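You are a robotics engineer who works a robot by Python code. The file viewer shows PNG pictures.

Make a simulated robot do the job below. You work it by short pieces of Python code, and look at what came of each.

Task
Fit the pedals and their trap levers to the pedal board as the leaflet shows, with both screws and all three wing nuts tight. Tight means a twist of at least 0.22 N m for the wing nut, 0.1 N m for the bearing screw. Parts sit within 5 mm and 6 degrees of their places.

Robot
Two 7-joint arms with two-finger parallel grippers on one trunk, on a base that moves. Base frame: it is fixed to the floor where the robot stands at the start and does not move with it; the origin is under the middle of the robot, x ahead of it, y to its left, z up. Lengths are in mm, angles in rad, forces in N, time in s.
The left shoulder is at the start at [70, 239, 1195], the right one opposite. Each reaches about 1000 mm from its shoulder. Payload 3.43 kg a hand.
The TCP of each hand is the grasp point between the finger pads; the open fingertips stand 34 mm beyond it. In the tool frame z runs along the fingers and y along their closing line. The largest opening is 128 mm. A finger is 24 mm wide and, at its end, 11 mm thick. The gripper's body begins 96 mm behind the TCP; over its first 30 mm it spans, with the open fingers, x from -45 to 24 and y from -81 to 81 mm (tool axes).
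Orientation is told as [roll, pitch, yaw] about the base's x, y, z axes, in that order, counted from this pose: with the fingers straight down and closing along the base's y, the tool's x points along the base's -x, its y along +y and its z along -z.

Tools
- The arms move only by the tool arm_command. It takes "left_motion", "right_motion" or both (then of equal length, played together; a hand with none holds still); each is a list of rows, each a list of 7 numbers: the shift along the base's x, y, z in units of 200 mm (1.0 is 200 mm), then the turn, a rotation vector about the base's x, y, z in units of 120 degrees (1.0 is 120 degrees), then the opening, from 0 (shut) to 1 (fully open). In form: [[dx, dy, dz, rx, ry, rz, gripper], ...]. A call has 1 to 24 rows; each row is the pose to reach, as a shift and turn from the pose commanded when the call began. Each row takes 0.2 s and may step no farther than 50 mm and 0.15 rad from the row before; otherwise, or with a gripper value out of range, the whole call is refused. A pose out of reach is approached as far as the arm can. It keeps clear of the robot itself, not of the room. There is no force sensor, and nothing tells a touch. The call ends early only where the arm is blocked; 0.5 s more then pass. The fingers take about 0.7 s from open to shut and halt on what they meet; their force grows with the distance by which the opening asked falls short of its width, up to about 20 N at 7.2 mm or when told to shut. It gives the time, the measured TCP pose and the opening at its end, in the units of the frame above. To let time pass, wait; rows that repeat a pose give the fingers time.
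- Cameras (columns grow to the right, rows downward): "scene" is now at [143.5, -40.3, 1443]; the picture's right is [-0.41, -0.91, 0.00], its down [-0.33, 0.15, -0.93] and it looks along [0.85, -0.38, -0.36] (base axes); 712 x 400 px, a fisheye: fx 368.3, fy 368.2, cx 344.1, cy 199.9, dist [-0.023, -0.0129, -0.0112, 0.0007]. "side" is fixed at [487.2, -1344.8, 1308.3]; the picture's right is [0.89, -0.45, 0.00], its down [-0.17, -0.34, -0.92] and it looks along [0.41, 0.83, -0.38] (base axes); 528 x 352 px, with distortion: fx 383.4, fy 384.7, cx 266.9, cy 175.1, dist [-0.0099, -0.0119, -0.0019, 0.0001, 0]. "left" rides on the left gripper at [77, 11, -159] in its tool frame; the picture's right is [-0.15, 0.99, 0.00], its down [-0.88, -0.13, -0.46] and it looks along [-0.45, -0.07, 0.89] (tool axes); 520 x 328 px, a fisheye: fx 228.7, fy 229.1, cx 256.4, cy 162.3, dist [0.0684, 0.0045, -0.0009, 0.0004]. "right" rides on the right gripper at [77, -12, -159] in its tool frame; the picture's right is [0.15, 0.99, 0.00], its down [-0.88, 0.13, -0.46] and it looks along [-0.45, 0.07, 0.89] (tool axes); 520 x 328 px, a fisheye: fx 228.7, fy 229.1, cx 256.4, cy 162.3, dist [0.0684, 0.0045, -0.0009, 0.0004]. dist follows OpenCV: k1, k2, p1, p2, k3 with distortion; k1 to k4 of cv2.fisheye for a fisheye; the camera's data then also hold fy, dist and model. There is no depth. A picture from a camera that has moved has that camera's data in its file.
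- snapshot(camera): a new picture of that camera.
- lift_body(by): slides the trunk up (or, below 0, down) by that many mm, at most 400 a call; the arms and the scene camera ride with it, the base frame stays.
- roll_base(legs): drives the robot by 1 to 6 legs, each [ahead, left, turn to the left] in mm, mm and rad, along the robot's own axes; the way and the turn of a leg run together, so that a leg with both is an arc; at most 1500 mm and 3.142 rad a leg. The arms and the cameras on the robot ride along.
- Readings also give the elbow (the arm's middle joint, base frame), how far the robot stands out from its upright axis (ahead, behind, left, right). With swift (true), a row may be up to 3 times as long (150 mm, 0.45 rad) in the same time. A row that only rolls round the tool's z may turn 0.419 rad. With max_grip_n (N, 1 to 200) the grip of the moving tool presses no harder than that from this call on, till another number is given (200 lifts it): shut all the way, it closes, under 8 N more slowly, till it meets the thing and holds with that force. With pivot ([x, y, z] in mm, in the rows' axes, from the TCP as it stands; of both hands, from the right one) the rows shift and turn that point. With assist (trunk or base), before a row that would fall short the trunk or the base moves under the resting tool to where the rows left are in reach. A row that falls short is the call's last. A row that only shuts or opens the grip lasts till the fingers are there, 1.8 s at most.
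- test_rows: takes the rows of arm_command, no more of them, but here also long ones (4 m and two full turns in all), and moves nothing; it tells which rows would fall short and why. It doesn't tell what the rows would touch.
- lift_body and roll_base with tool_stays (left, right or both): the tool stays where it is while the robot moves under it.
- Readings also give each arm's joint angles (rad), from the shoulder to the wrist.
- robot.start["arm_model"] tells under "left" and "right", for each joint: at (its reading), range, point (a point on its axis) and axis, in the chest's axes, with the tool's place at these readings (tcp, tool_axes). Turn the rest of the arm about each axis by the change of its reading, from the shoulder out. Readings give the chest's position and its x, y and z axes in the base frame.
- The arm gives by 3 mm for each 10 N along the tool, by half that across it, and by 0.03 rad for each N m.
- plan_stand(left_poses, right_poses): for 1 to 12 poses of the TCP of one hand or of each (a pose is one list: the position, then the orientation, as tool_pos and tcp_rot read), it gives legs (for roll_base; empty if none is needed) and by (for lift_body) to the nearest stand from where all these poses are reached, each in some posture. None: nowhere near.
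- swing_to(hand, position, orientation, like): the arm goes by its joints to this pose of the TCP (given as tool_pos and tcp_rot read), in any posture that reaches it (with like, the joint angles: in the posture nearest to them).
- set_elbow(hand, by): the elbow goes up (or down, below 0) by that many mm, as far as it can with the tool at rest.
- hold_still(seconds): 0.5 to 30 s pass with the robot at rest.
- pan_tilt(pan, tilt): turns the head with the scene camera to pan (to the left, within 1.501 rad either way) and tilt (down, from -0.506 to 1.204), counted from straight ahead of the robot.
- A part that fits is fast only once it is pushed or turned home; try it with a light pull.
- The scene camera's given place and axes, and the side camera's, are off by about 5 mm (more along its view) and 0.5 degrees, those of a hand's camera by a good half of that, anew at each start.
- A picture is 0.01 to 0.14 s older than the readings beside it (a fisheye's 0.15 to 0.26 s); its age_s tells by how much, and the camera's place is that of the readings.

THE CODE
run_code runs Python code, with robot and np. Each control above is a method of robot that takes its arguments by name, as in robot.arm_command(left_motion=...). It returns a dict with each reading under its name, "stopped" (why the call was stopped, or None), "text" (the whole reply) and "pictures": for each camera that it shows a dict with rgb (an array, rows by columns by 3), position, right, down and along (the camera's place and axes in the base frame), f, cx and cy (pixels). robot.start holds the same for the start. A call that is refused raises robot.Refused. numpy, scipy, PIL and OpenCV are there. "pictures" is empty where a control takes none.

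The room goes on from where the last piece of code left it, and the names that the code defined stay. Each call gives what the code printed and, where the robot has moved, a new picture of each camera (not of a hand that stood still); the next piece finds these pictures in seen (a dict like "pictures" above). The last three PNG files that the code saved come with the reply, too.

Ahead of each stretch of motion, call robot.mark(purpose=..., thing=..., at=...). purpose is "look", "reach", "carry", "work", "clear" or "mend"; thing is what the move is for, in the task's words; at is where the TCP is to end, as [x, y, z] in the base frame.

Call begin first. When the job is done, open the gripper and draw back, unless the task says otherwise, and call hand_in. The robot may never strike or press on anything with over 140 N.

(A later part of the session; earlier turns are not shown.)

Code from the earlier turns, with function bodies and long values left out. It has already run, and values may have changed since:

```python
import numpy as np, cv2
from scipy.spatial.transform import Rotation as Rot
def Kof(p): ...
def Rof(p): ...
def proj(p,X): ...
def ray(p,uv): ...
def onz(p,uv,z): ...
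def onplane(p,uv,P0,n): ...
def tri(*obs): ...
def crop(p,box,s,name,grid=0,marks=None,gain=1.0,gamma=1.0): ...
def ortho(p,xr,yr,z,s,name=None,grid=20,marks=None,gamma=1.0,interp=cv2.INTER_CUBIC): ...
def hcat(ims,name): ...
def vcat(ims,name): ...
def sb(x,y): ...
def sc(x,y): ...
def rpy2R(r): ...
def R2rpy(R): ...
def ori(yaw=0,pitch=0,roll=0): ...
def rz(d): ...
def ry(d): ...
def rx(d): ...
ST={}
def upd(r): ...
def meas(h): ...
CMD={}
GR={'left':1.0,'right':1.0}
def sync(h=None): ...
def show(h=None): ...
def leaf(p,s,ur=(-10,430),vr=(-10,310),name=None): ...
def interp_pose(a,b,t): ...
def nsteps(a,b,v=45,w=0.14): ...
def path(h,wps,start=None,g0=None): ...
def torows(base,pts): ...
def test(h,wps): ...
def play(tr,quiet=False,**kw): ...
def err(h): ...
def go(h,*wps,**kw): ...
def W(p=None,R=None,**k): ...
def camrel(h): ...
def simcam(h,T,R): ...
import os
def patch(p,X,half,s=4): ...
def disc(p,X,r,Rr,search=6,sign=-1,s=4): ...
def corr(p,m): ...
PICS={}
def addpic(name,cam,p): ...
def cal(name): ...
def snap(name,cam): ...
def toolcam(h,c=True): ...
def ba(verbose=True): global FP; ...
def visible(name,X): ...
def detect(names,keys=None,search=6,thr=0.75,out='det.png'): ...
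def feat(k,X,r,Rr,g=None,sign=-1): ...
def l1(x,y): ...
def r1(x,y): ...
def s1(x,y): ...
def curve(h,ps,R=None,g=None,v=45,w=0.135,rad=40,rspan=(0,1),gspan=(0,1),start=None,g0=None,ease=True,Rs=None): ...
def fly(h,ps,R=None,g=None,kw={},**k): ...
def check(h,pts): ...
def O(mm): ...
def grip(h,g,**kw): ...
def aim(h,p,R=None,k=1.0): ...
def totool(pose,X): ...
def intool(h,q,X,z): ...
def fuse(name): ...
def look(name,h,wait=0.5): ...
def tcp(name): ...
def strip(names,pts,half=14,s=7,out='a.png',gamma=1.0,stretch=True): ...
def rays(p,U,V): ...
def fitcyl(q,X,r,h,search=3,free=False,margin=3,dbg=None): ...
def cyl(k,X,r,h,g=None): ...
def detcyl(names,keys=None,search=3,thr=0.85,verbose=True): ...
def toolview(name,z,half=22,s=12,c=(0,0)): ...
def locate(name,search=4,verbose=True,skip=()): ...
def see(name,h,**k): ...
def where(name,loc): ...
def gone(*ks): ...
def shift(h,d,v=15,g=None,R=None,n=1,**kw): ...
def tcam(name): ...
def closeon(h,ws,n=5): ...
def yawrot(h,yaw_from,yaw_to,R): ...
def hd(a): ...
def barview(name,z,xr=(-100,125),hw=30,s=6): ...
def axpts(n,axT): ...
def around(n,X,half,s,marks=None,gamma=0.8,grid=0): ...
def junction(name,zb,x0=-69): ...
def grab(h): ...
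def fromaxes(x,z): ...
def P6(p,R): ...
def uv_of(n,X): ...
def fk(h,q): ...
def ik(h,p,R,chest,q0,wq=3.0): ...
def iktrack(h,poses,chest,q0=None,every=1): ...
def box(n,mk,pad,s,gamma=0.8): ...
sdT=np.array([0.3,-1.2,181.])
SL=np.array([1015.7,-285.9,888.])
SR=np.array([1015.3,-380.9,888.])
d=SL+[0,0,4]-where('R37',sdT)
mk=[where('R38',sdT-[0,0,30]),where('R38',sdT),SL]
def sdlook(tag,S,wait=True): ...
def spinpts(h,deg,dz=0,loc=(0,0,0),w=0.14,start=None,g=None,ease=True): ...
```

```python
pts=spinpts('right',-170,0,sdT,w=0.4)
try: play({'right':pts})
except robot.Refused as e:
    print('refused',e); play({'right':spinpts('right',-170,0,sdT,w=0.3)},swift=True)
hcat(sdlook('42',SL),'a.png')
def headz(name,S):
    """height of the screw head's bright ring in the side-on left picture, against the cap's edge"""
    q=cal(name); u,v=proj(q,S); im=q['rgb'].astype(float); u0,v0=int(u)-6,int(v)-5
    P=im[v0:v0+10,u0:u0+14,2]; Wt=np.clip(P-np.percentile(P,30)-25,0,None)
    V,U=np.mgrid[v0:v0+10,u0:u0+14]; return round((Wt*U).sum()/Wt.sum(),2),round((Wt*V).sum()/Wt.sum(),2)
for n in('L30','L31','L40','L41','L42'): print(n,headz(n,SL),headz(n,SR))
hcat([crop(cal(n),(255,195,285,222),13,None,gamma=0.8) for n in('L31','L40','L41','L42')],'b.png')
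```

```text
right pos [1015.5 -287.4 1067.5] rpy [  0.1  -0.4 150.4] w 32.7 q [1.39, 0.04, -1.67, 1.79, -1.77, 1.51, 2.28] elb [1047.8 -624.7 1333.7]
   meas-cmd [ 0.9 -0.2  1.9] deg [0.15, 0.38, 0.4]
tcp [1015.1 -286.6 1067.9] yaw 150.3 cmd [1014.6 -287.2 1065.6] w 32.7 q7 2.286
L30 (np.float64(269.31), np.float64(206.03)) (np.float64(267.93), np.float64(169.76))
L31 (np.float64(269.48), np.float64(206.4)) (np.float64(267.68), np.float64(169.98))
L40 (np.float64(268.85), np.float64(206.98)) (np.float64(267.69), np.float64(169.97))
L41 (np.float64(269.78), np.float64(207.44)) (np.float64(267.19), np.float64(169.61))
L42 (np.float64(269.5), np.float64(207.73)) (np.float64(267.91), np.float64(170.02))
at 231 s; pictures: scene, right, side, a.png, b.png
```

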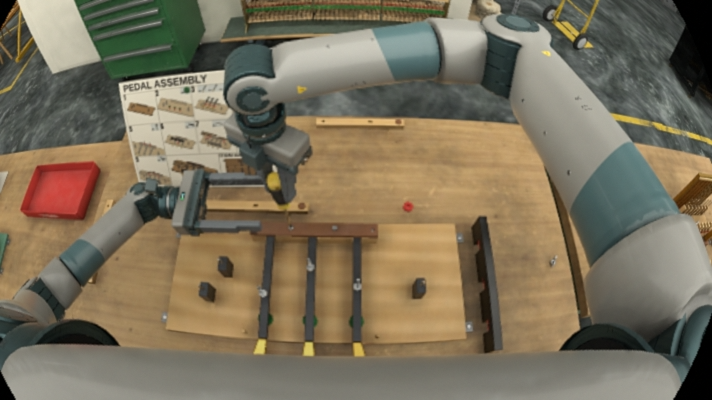

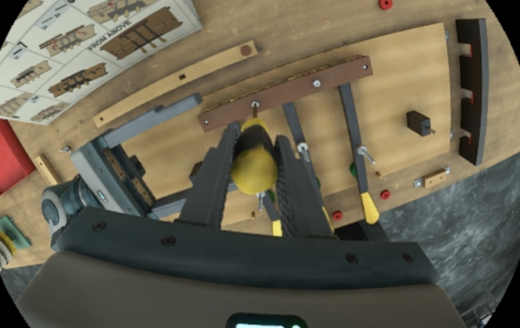

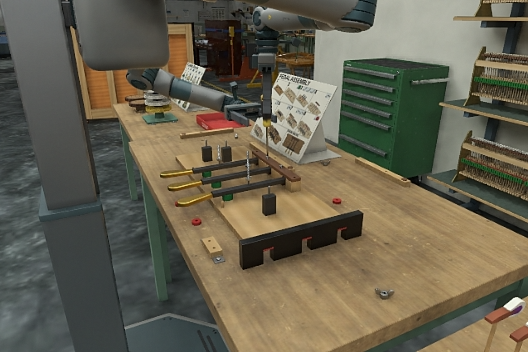

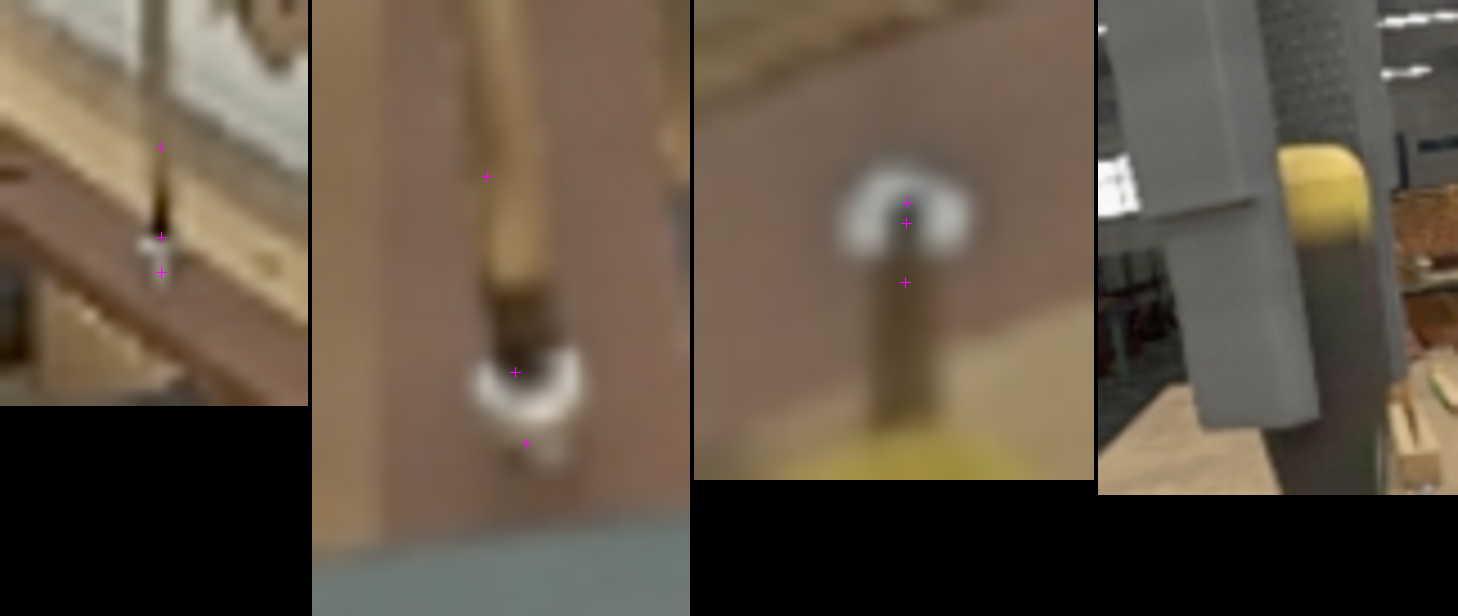

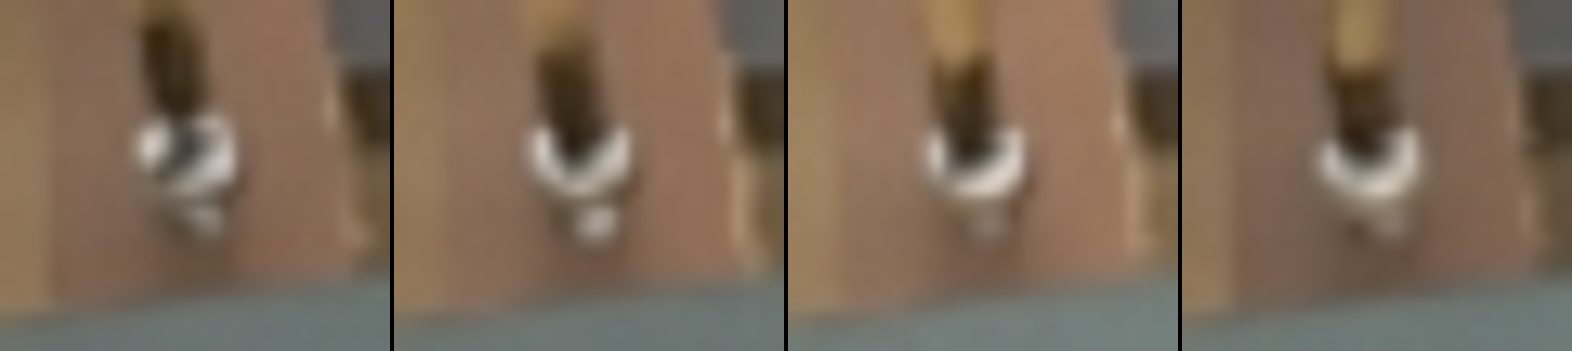

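```python
for n in('R40','R41','R42'): print(n,totool(tcp(n),SL))
def rewind(h,up,deg,loc,w=0.4):
    p,R=CMD[h]; a=[(p+[0,0,up*0.5],R,GR[h]),(p+[0,0,up],R,GR[h])]
    return a+spinpts(h,deg,0,loc,w=w,start=a[-1][:2])
play({'right':rewind('right',7.5,270,sdT)})
hcat(sdlook('43',SL),'a.png'); print(where('R43',sdT))
```

```text
R40 [  1.3  -0.5 181.4]
R41 [  1.6  -1.1 180.9]
R42 [  1.5  -0.8 179.9]
right pos [1016.1 -285.2 1072.6] rpy [ 0.  -0.1 59.9] w 32.7 q [1.55, 0.01, -1.84, 1.79, -1.66, 1.31, -2.39] elb [1055.1 -612.9 1400.5]
   meas-cmd [ 1.5  0.3 -0.5] deg [0.05, -0.03, -0.13]
tcp [1015.7 -284.7 1072. ] yaw 59.7 cmd [1014.6 -285.5 1073.1] w 32.7 q7 -2.384
[1016.7 -285.4  891. ]
at 236 s; pictures: scene, right, side, a.png
```

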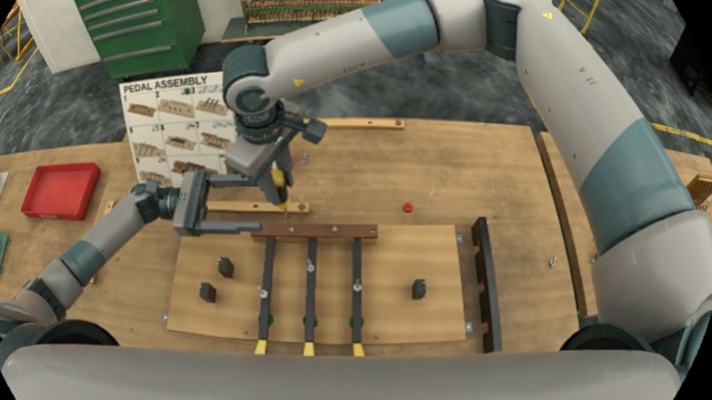

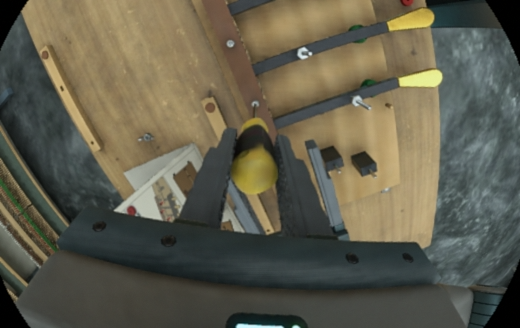

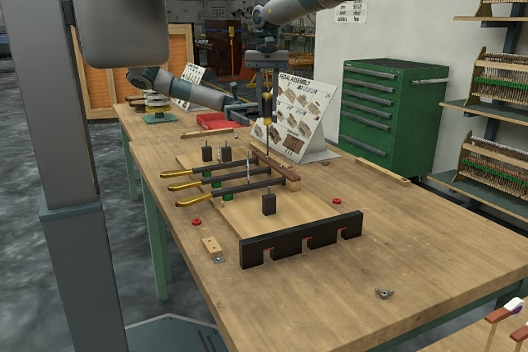

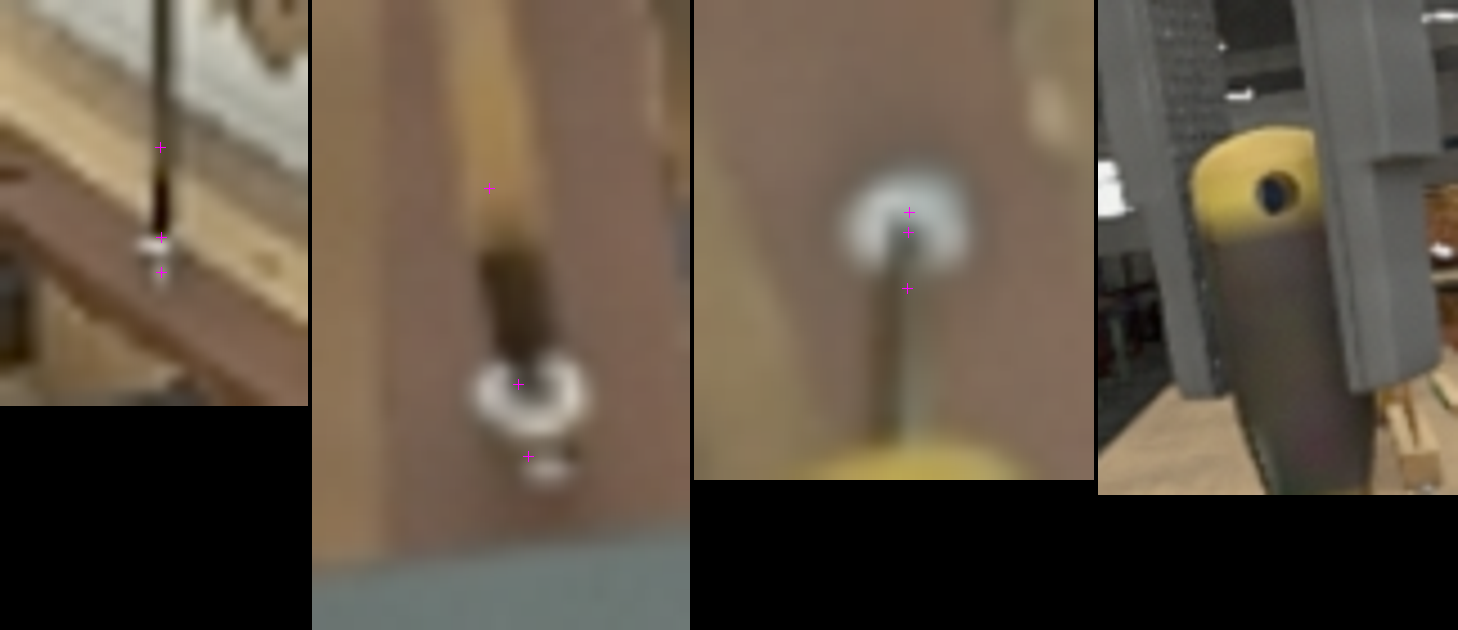

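```python
sdT=np.array([1.5,-0.8,181.])
def stroke(h,zpress,deg,dz,loc,dxy=(0,0)):
    p,R=CMD[h]; q=np.array([p[0]+dxy[0],p[1]+dxy[1],zpress]); a=[((p+q)/2,R,GR[h]),(q,R,GR[h]),(q,R,GR[h])]
    return a+spinpts(h,deg,dz,loc,w=0.4,start=a[-1][:2])
play({'right':stroke('right',1064.7,-270,-1.2,sdT)})
hcat(sdlook('44',SL),'a.png'); print(totool(tcp('R44'),SL),headz('L44',SL),headz('L44',SR))
```

```text
right pos [1014.3 -286.3 1067. ] rpy [ -0.2  -0.1 150.4] w 32.7 q [1.36, 0.04, -1.64, 1.8, -1.8, 1.54, 2.28] elb [1045.5 -623.9 1321.5]
   meas-cmd [1.5 0.8 3.5] deg [0.18, -0.04, 0.4]
tcp [1013.9 -286.2 1067.4] yaw 150.2 cmd [1012.8 -287.1 1063.5] w 32.7 q7 2.283
[  1.6  -0.7 179.4] (np.float64(269.91), np.float64(207.91)) (np.float64(268.06), np.float64(170.24))
at 240 s; pictures: scene, right, left, side, a.png
```

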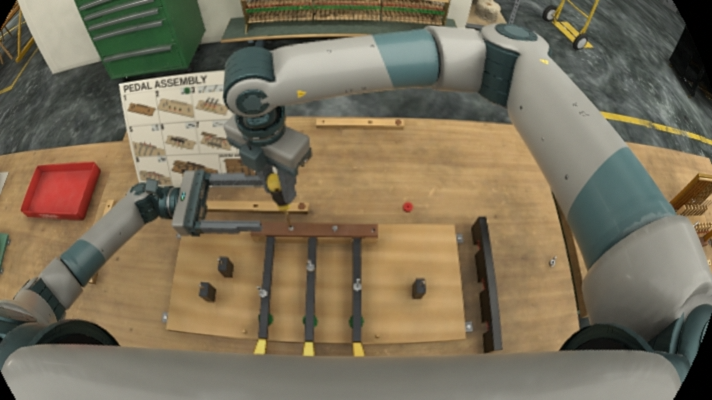

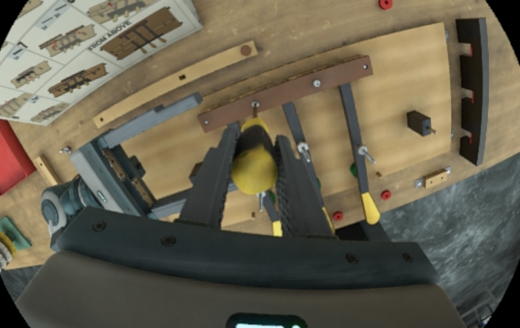

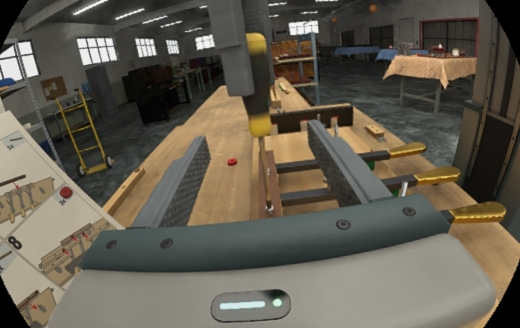

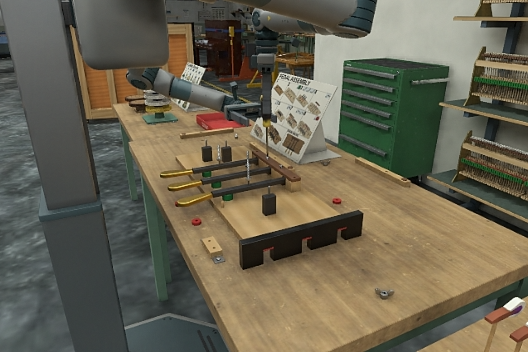

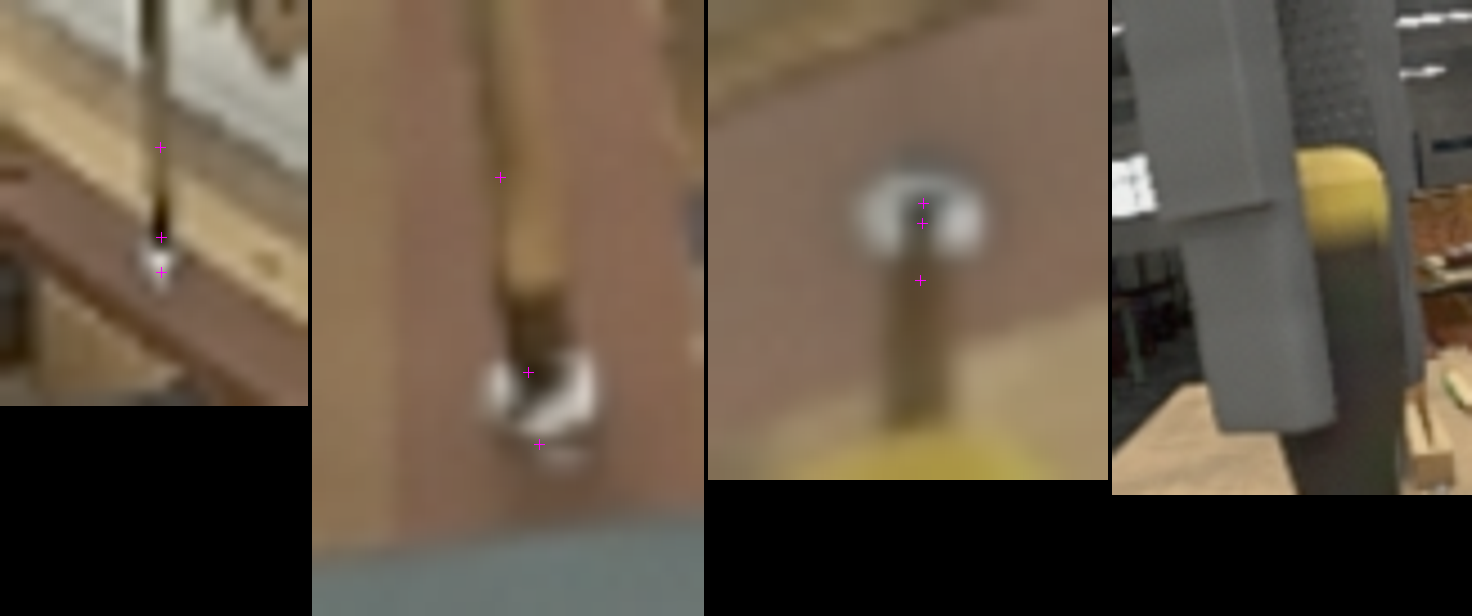

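```python
SEQ=[]
def cycle(tag,S,zpress,deg=-270,dz=-0.6,up=7.5,back=270):
    a=rewind('right',up,back,sdT); q=a[-1][0].copy(); q[2]=zpress; R=a[-1][1]
    a+=[((a[-1][0]+q)/2,R,GR['right']),(q,R,GR['right']),(q,R,GR['right'])]
    k=len(a)-3
    play({'right':a[:k]},quiet=True); play({'right':a[k:]+spinpts('right',deg,dz,sdT,w=0.4,start=(q,R))},quiet=True)
    ims=sdlook(tag,S); SEQ.append(tag); print('   in tool',totool(tcp('R'+tag),S),'read z',ST['right_tool_pos'][2],headz('L'+tag,SL),headz('L'+tag,SR)); return ims
def seqview(tags,S,out='a.png'):
    rows=[hcat([crop(cal('R'+t),(222,105,290,205),3.2,None,gamma=0.7) for t in tags],'t.png'),
          hcat([box('L'+t,[S+[0,0,10],S-[0,0,8.6]],9,11.2).crop((0,0,217,400)) for t in tags],'t.png')]
    os.remove('t.png'); vcat(rows,out)
cycle('45',SL,1064.0); cycle('46',SL,1063.4)
seqview(['40','42','44','45','46'],SL)
```

```text
tcp [1013.5 -286.6 1066.4] yaw 150.2 cmd [1012.8 -287.1 1063.4] w 32.7 q7 2.278
   in tool [  1.6  -0.8 178.5] read z 1066.7 (np.float64(270.71), np.float64(208.63)) (np.float64(268.15), np.float64(170.1))
tcp [1013.1 -286.5 1065.9] yaw 150.1 cmd [1012.8 -287.1 1062.8] w 32.7 q7 2.279
   in tool [  1.5  -0.9 177.9] read z 1066.5 (np.float64(270.65), np.float64(208.96)) (np.float64(268.25), np.float64(169.35))
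at 256 s; pictures: scene, side, a.png
```

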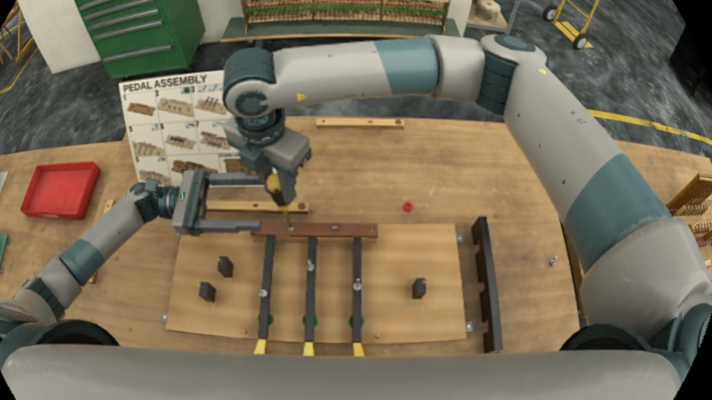

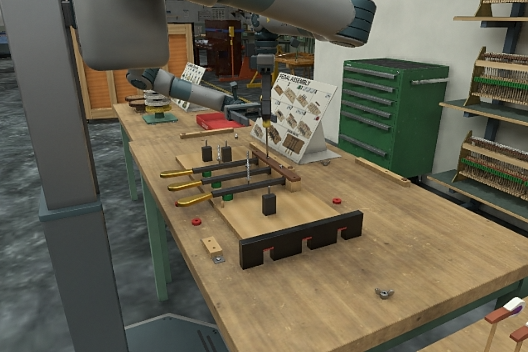

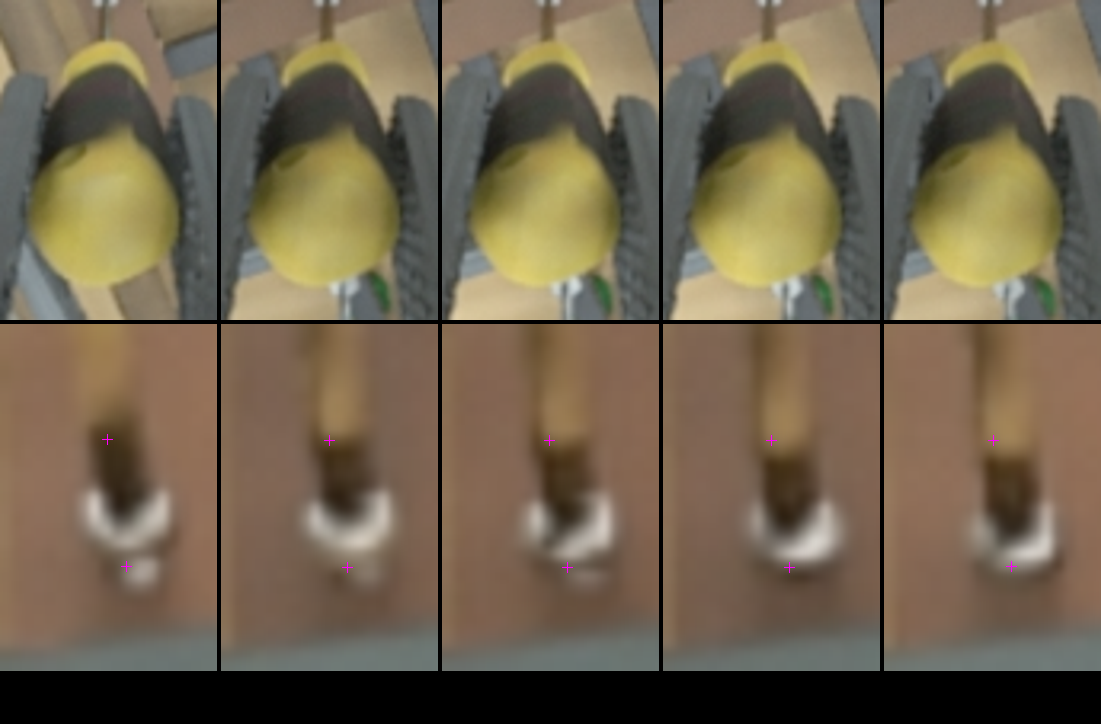

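```python
def slip(a,b):
    """how much the handle's markings differ between two right-hand pictures"""
    A=PICS['R'+a][1]['rgb'][138:158,240:272].astype(float); B=PICS['R'+b][1]['rgb'][138:158,240:272].astype(float)
    A=A[...,0]-A[...,2]; B=B[...,0]-B[...,2]; return round(1-np.corrcoef(A.ravel(),B.ravel())[0,1],3)
print([slip('42',t) for t in('44','45','46')])
for tag,z in(('47',1062.7),('48',1062.0)):
    cycle(tag,SL,z); s_=slip('46',tag); print('slip',s_)
    if s_>0.03: break
seqview(SEQ[-4:],SL)
```

```text
[np.float64(0.002), np.float64(0.001), np.float64(0.001)]
tcp [1014.  -286.4 1065.1] yaw 150.1 cmd [1012.8 -287.1 1062.1] w 32.7 q7 2.264
   in tool [  1.4  -0.3 177.1] read z 1065.7 (np.float64(270.45), np.float64(208.73)) (np.float64(268.28), np.float64(169.32))
slip 0.001
tcp [1013.3 -286.9 1064.4] yaw 150.3 cmd [1012.8 -287.1 1061.4] w 32.7 q7 2.255
   in tool [  1.6  -0.6 176.4] read z 1064.4 (np.float64(271.77), np.float64(209.12)) (np.float64(268.24), np.float64(169.39))
slip 0.002
at 271 s; pictures: scene, side, a.png
```

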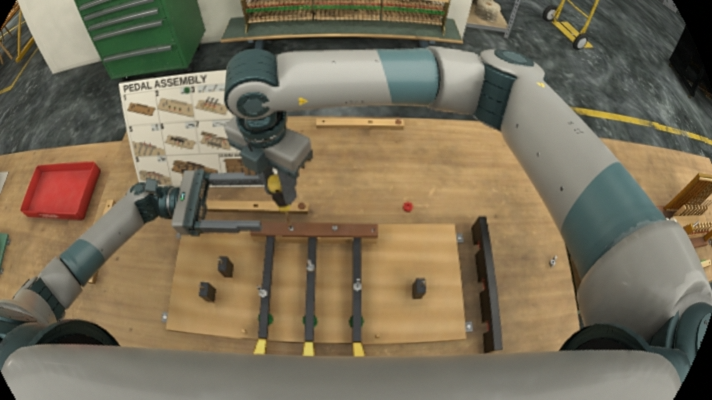

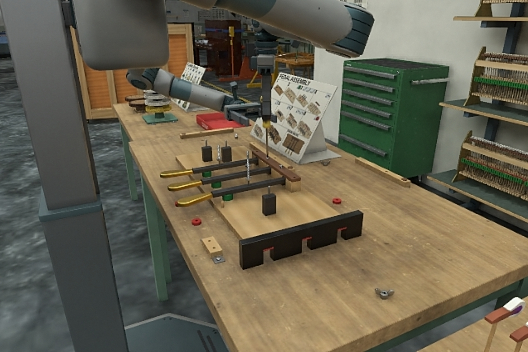

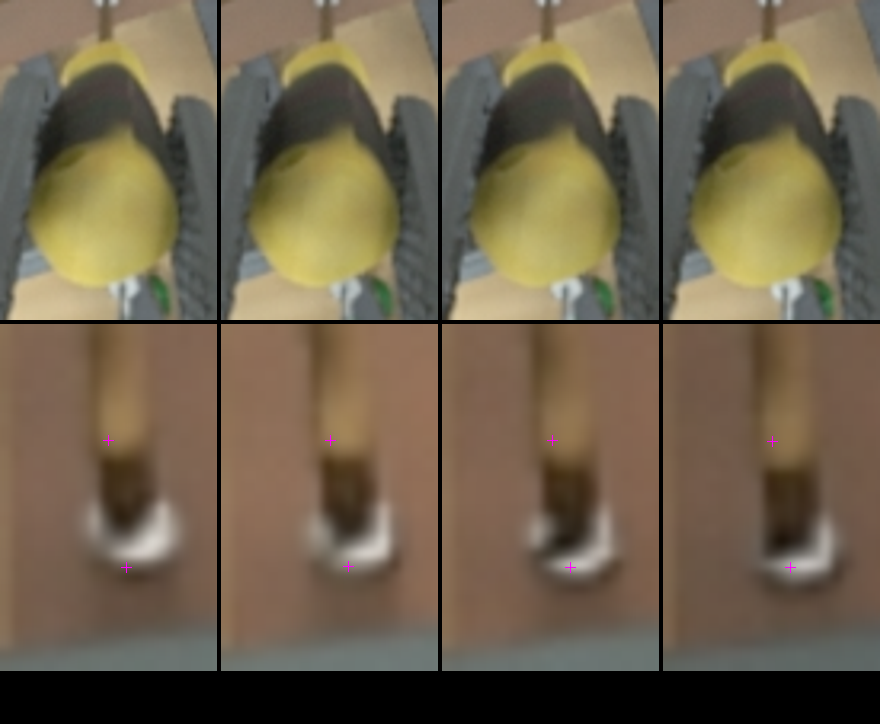

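```python
ims=cycle('49',SL,1061.2); print('slip',slip('46','49')); show()
seqview(SEQ[-4:],SL); hcat(ims,'b.png')
```

```text
tcp [1013.4 -286.4 1064. ] yaw 150.8 cmd [1012.8 -287.1 1060.6] w 32.7 q7 2.234
   in tool [  2.1  -0.6 176. ] read z 1065.2 (np.float64(271.65), np.float64(209.3)) (np.float64(268.31), np.float64(169.36))
slip 0.001
left pos [1014.3 -213.2  996.1] rpy [ 64.1  89.8 154.5] w 89.4 q [0.24, 0.83, -0.71, 1.55, 2.54, -1.12, 1.23] elb [ 720.2  142.1 1123. ]
right pos [1013.4 -286.7 1065.2] rpy [ -0.2  -0.1 150.8] w 32.7 q [1.24, 0.04, -1.51, 1.8, -1.89, 1.69, 2.23] elb [1028.6 -625.  1274.2]
at 279 s; pictures: scene, side, a.png, b.png
```

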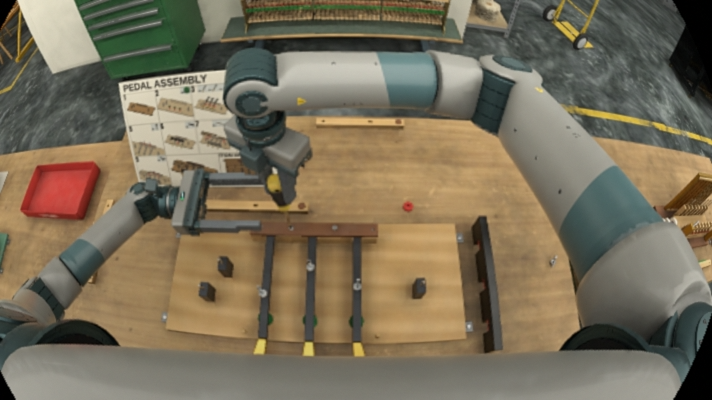

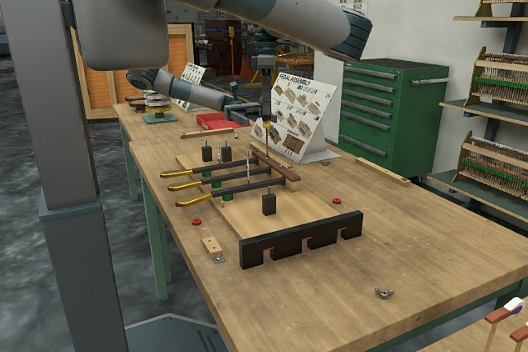

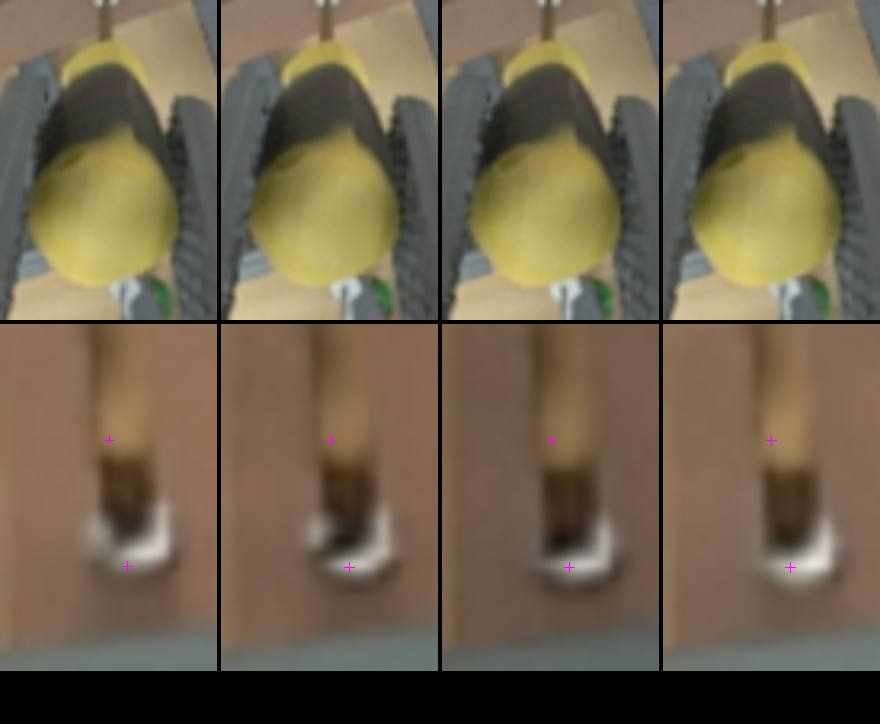

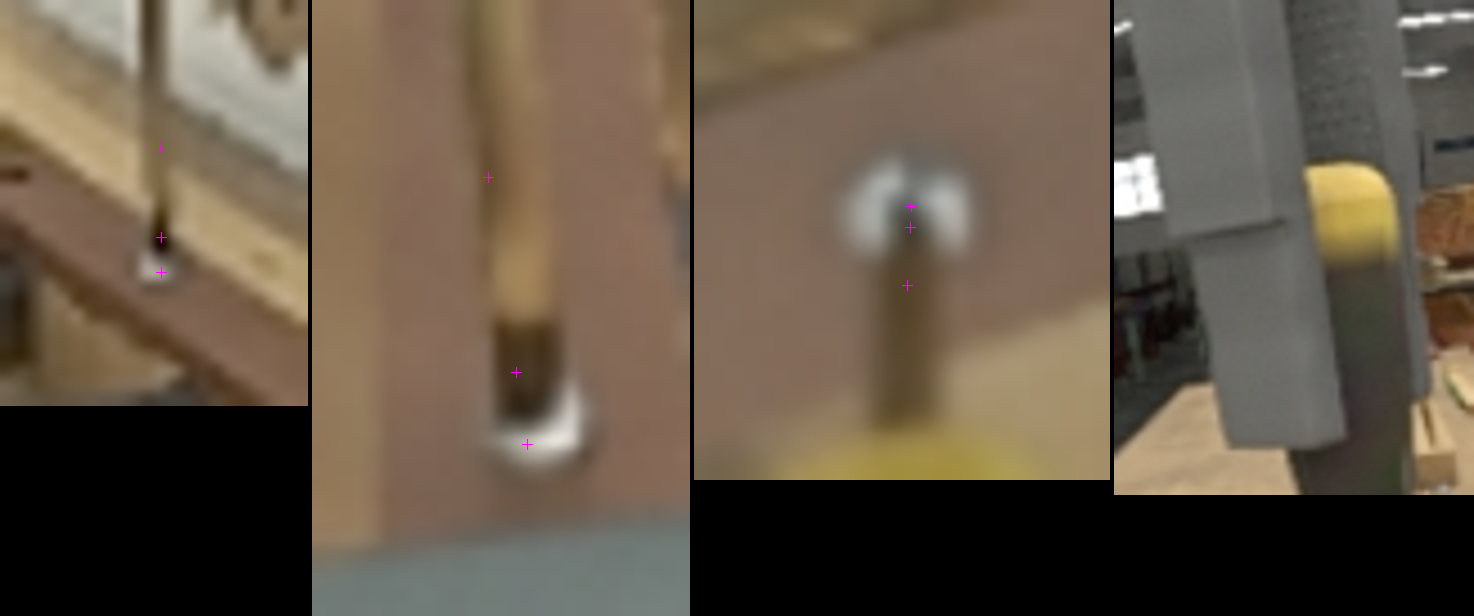

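```python
def lag(h='right',name=None):
    R=meas(h)[1] if name is None else tcp(name)[1]
    return round(float(np.degrees(Rot.from_matrix(R@CMD[h][1].T).as_rotvec()[2])),2)
for i in range(3):
    play({'right':spinpts('right',-10,0,sdT)},quiet=True)
    tag='5%d'%i; ims=sdlook(tag,SL); SEQ.append(tag); print('  lag',lag(),lag('right','R'+tag),'slip',slip('46',tag),'z',ST['right_tool_pos'][2])
seqview(SEQ[-5:],SL); hcat(ims,'b.png')
```

```text
tcp [1013.2 -285.9 1063.6] yaw 140.7 cmd [1012.9 -286.8 1060.6] w 32.7 q7 2.405
  lag 0.6 0.7 slip 0.003 z 1063.6
tcp [1013.2 -286.  1064. ] yaw 130.7 cmd [1013.  -286.6 1060.6] w 32.7 q7 2.573
  lag 0.81 0.74 slip 0.003 z 1063.6
tcp [1012.6 -285.3 1063.8] yaw 120.9 cmd [1013.1 -286.3 1060.6] w 32.7 q7 2.737
  lag 0.95 0.89 slip 0.005 z 1063.5
at 283 s; pictures: scene, right, side, a.png, b.png
```

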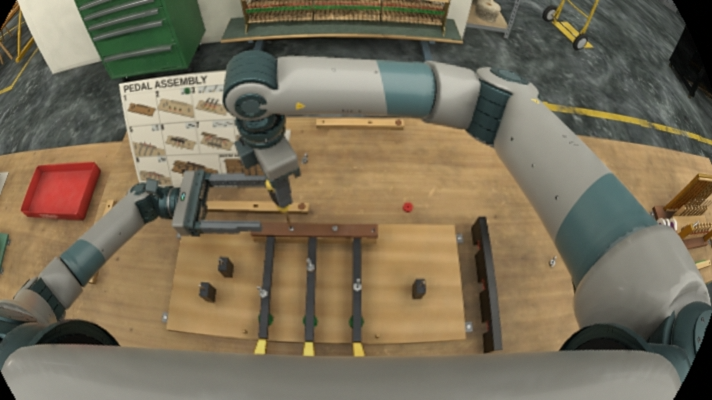

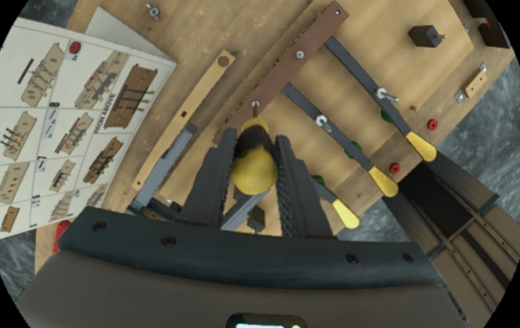

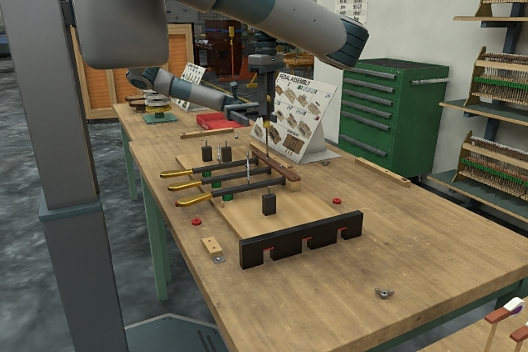

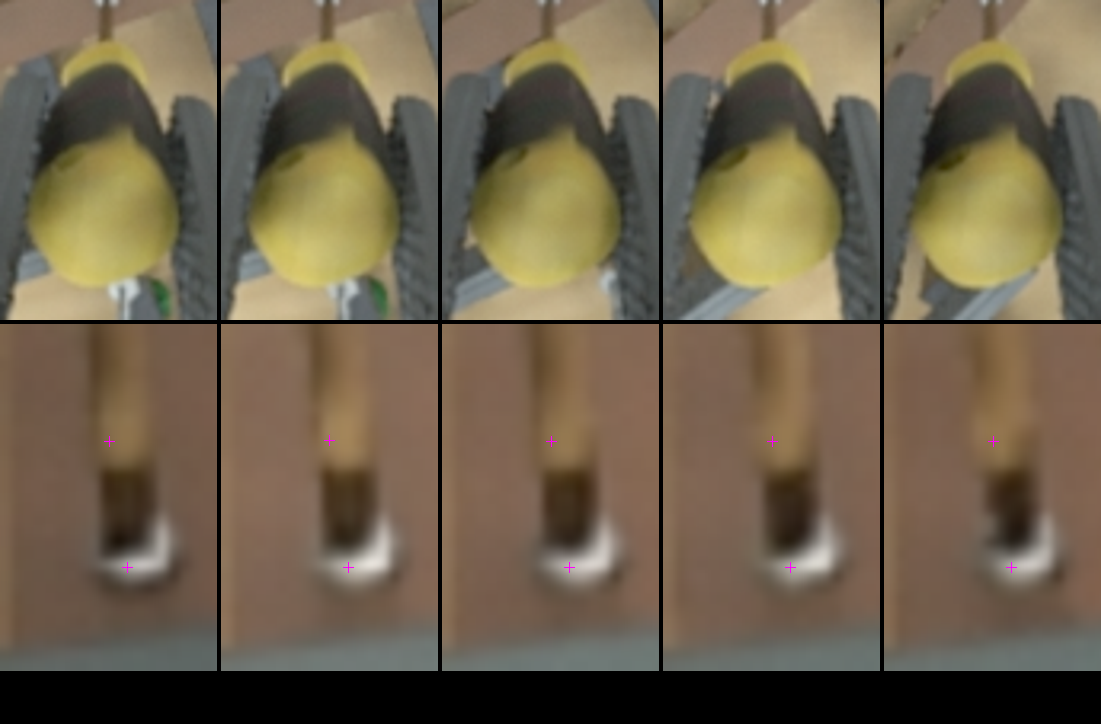

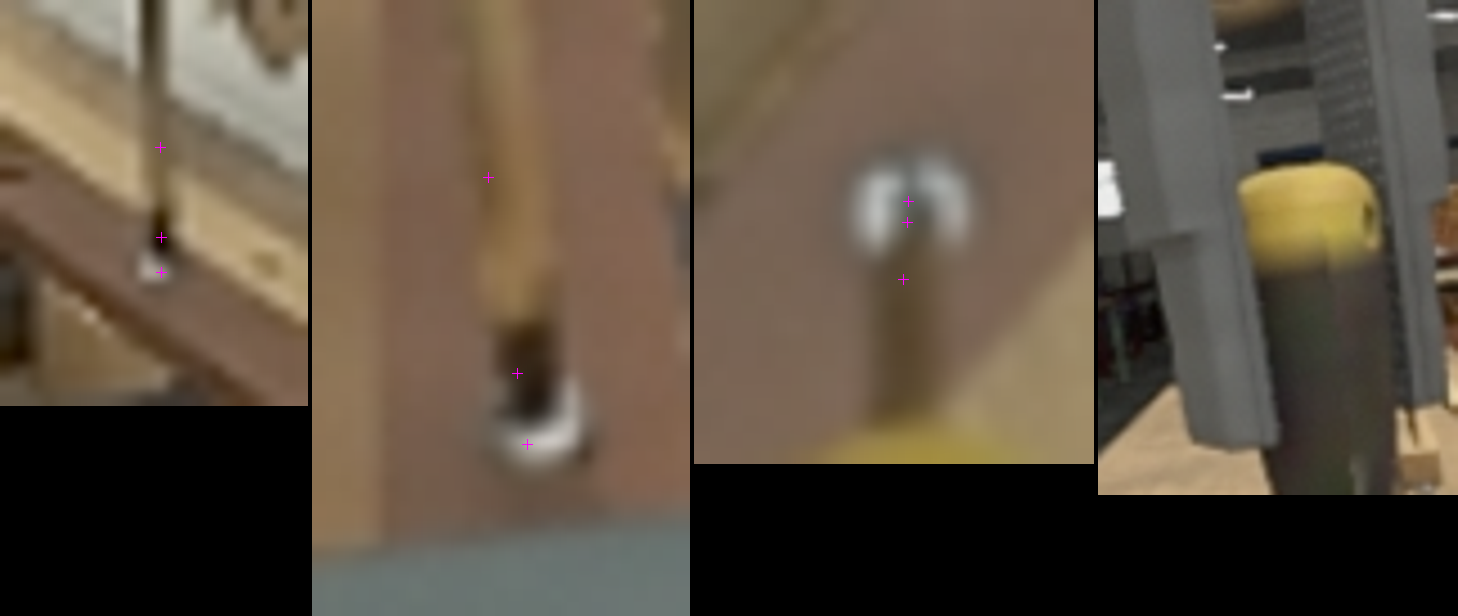

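```python
for n in('R37','R40','R42','R44','R46','R48','R52'): print(n,disc(cal(n),SR-[0,0,1],5,9,3,sign=1))
robot.mark(purpose='work',thing='bearing screw',at=list(SR+[0,0,177]))
go('right',W(d=[0,0,20],v=10),quiet=True); print('lag free',lag())
p0,R0_=CMD['right']; C0=p0+R0_@sdT
offs=np.array([1014.6,-285.5,0])+ori(60)@sdT*[1,1,0]-SL*[1,1,0]; print('cmd tip - screw at yaw 60',offs)
C1=SR*[1,1,0]+offs+[0,0,1073.5-181]
n=16; st=np.r_[0.5,np.ones(n-2),0.5]; fr=np.cumsum(st)/st.sum(); pts=[]
for f in fr:
    R=rz(300*f)@R0_; C=C0+(C1-C0)*f; C[2]=C0[2]+(C1[2]-C0[2])*max(0,(f-0.7)/0.3); pts.append((C-R@sdT,R,GR['right']))
play({'right':pts+[pts[-1]]},swift=True)
hcat(sdlook('53',SR),'a.png'); print(where('R53',sdT))
```

```text
R37 (array([1014.8, -381.1,  887. ]), 0.9828606247901917)
R40 (array([1015.3, -381.3,  887. ]), 0.9882587194442749)
R42 (array([1014.9, -381.4,  887. ]), 0.9776813387870789)
R44 (array([1014.8, -381.1,  887. ]), 0.9792270064353943)
R46 (array([1015.1, -381.3,  887. ]), 0.981989324092865)
R48 (array([1014.8, -381.1,  887. ]), 0.9916791915893555)
R52 (array([1014.3, -381.6,  887. ]), 0.9605297446250916)
lag free 0.03
cmd tip - screw at yaw 60 [-1.2 -1.3  0. ]
right pos [1014.3 -380.1 1072. ] rpy [-0.1  0.1 60. ] w 32.7 q [1.53, 0.24, -1.8, 2.0, -1.71, 1.37, -2.41] elb [1047.6 -710.6 1384.1]
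   meas-cmd [ 0.1  0.4 -1.5] deg [-0.13, 0.01, 0.05]
tcp [1014.  -379.8 1072.4] yaw 60.0 cmd [1014.2 -380.5 1073.5] w 32.7 q7 -2.407
[1013.9 -381.6  891.4]
at 289 s; pictures: scene, right, left, side, a.png
```

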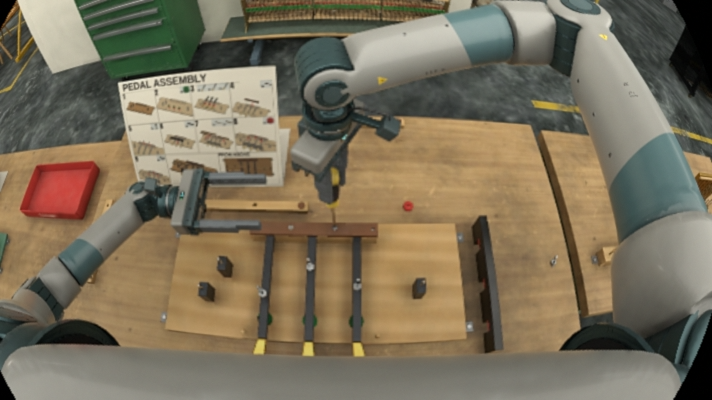

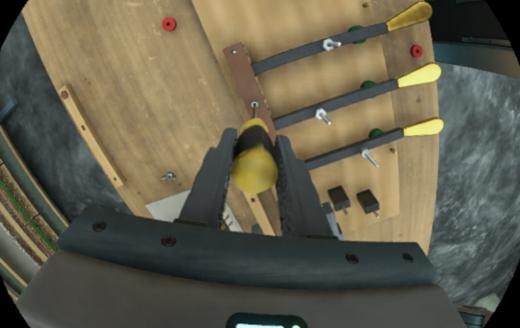

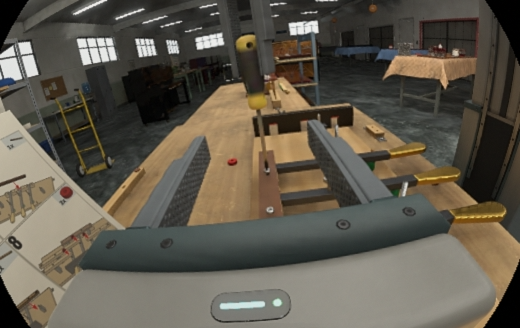

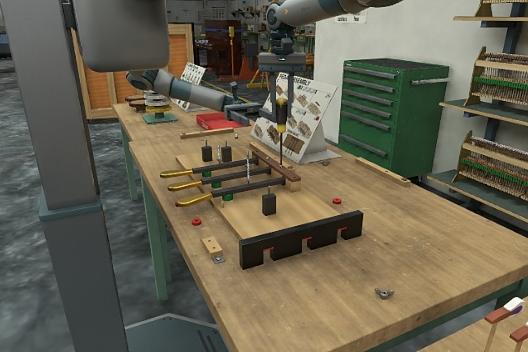

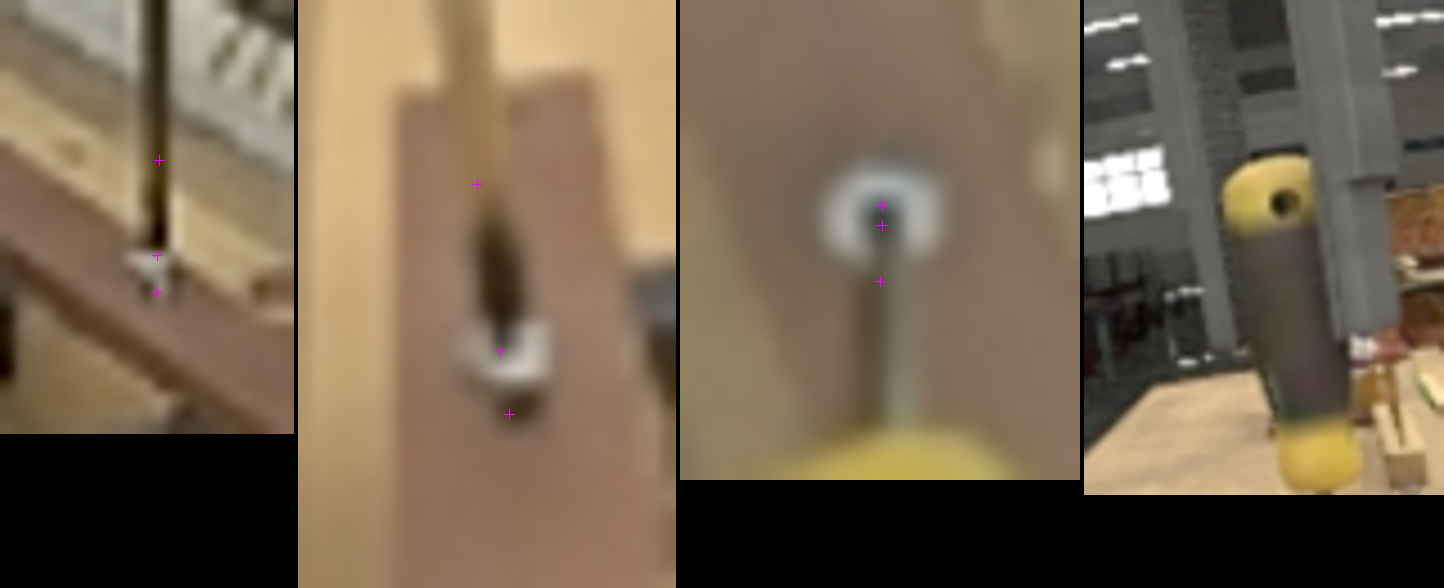

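```python
SR=np.array([1014.9,-381.2,888.])
a=path('right',[W(d=[0.4,0.2,-8],v=3,n=3)]); a+=spinpts('right',-100,0,sdT,w=0.2,start=a[-1][:2]); a+=spinpts('right',-170,-0.5,sdT,w=0.4,start=a[-1][:2],ease=False)
play({'right':a})
ims=sdlook('54',SR); SEQ=['54']; print('lag',lag(),lag('right','R54'),'slip',slip('52','54'),totool(tcp('R54'),SR)); hcat(ims,'a.png')
```

```text
right pos [1012.9 -381.2 1068.5] rpy [ -0.1   0.2 150.3] w 32.7 q [1.2, 0.26, -1.45, 2.0, -1.89, 1.74, 2.22] elb [1020.9 -719.7 1257.6]
   meas-cmd [0.1 0.7 3.5] deg [-0.01, -0.26, 0.29]
tcp [1013.3 -381.2 1068.4] yaw 150.2 cmd [1012.8 -381.9 1065. ] w 32.7 q7 2.217
lag 0.12 0.19 slip 0.011 [  1.   -0.4 180.4]
at 294 s; pictures: scene, right, left, side, a.png
```

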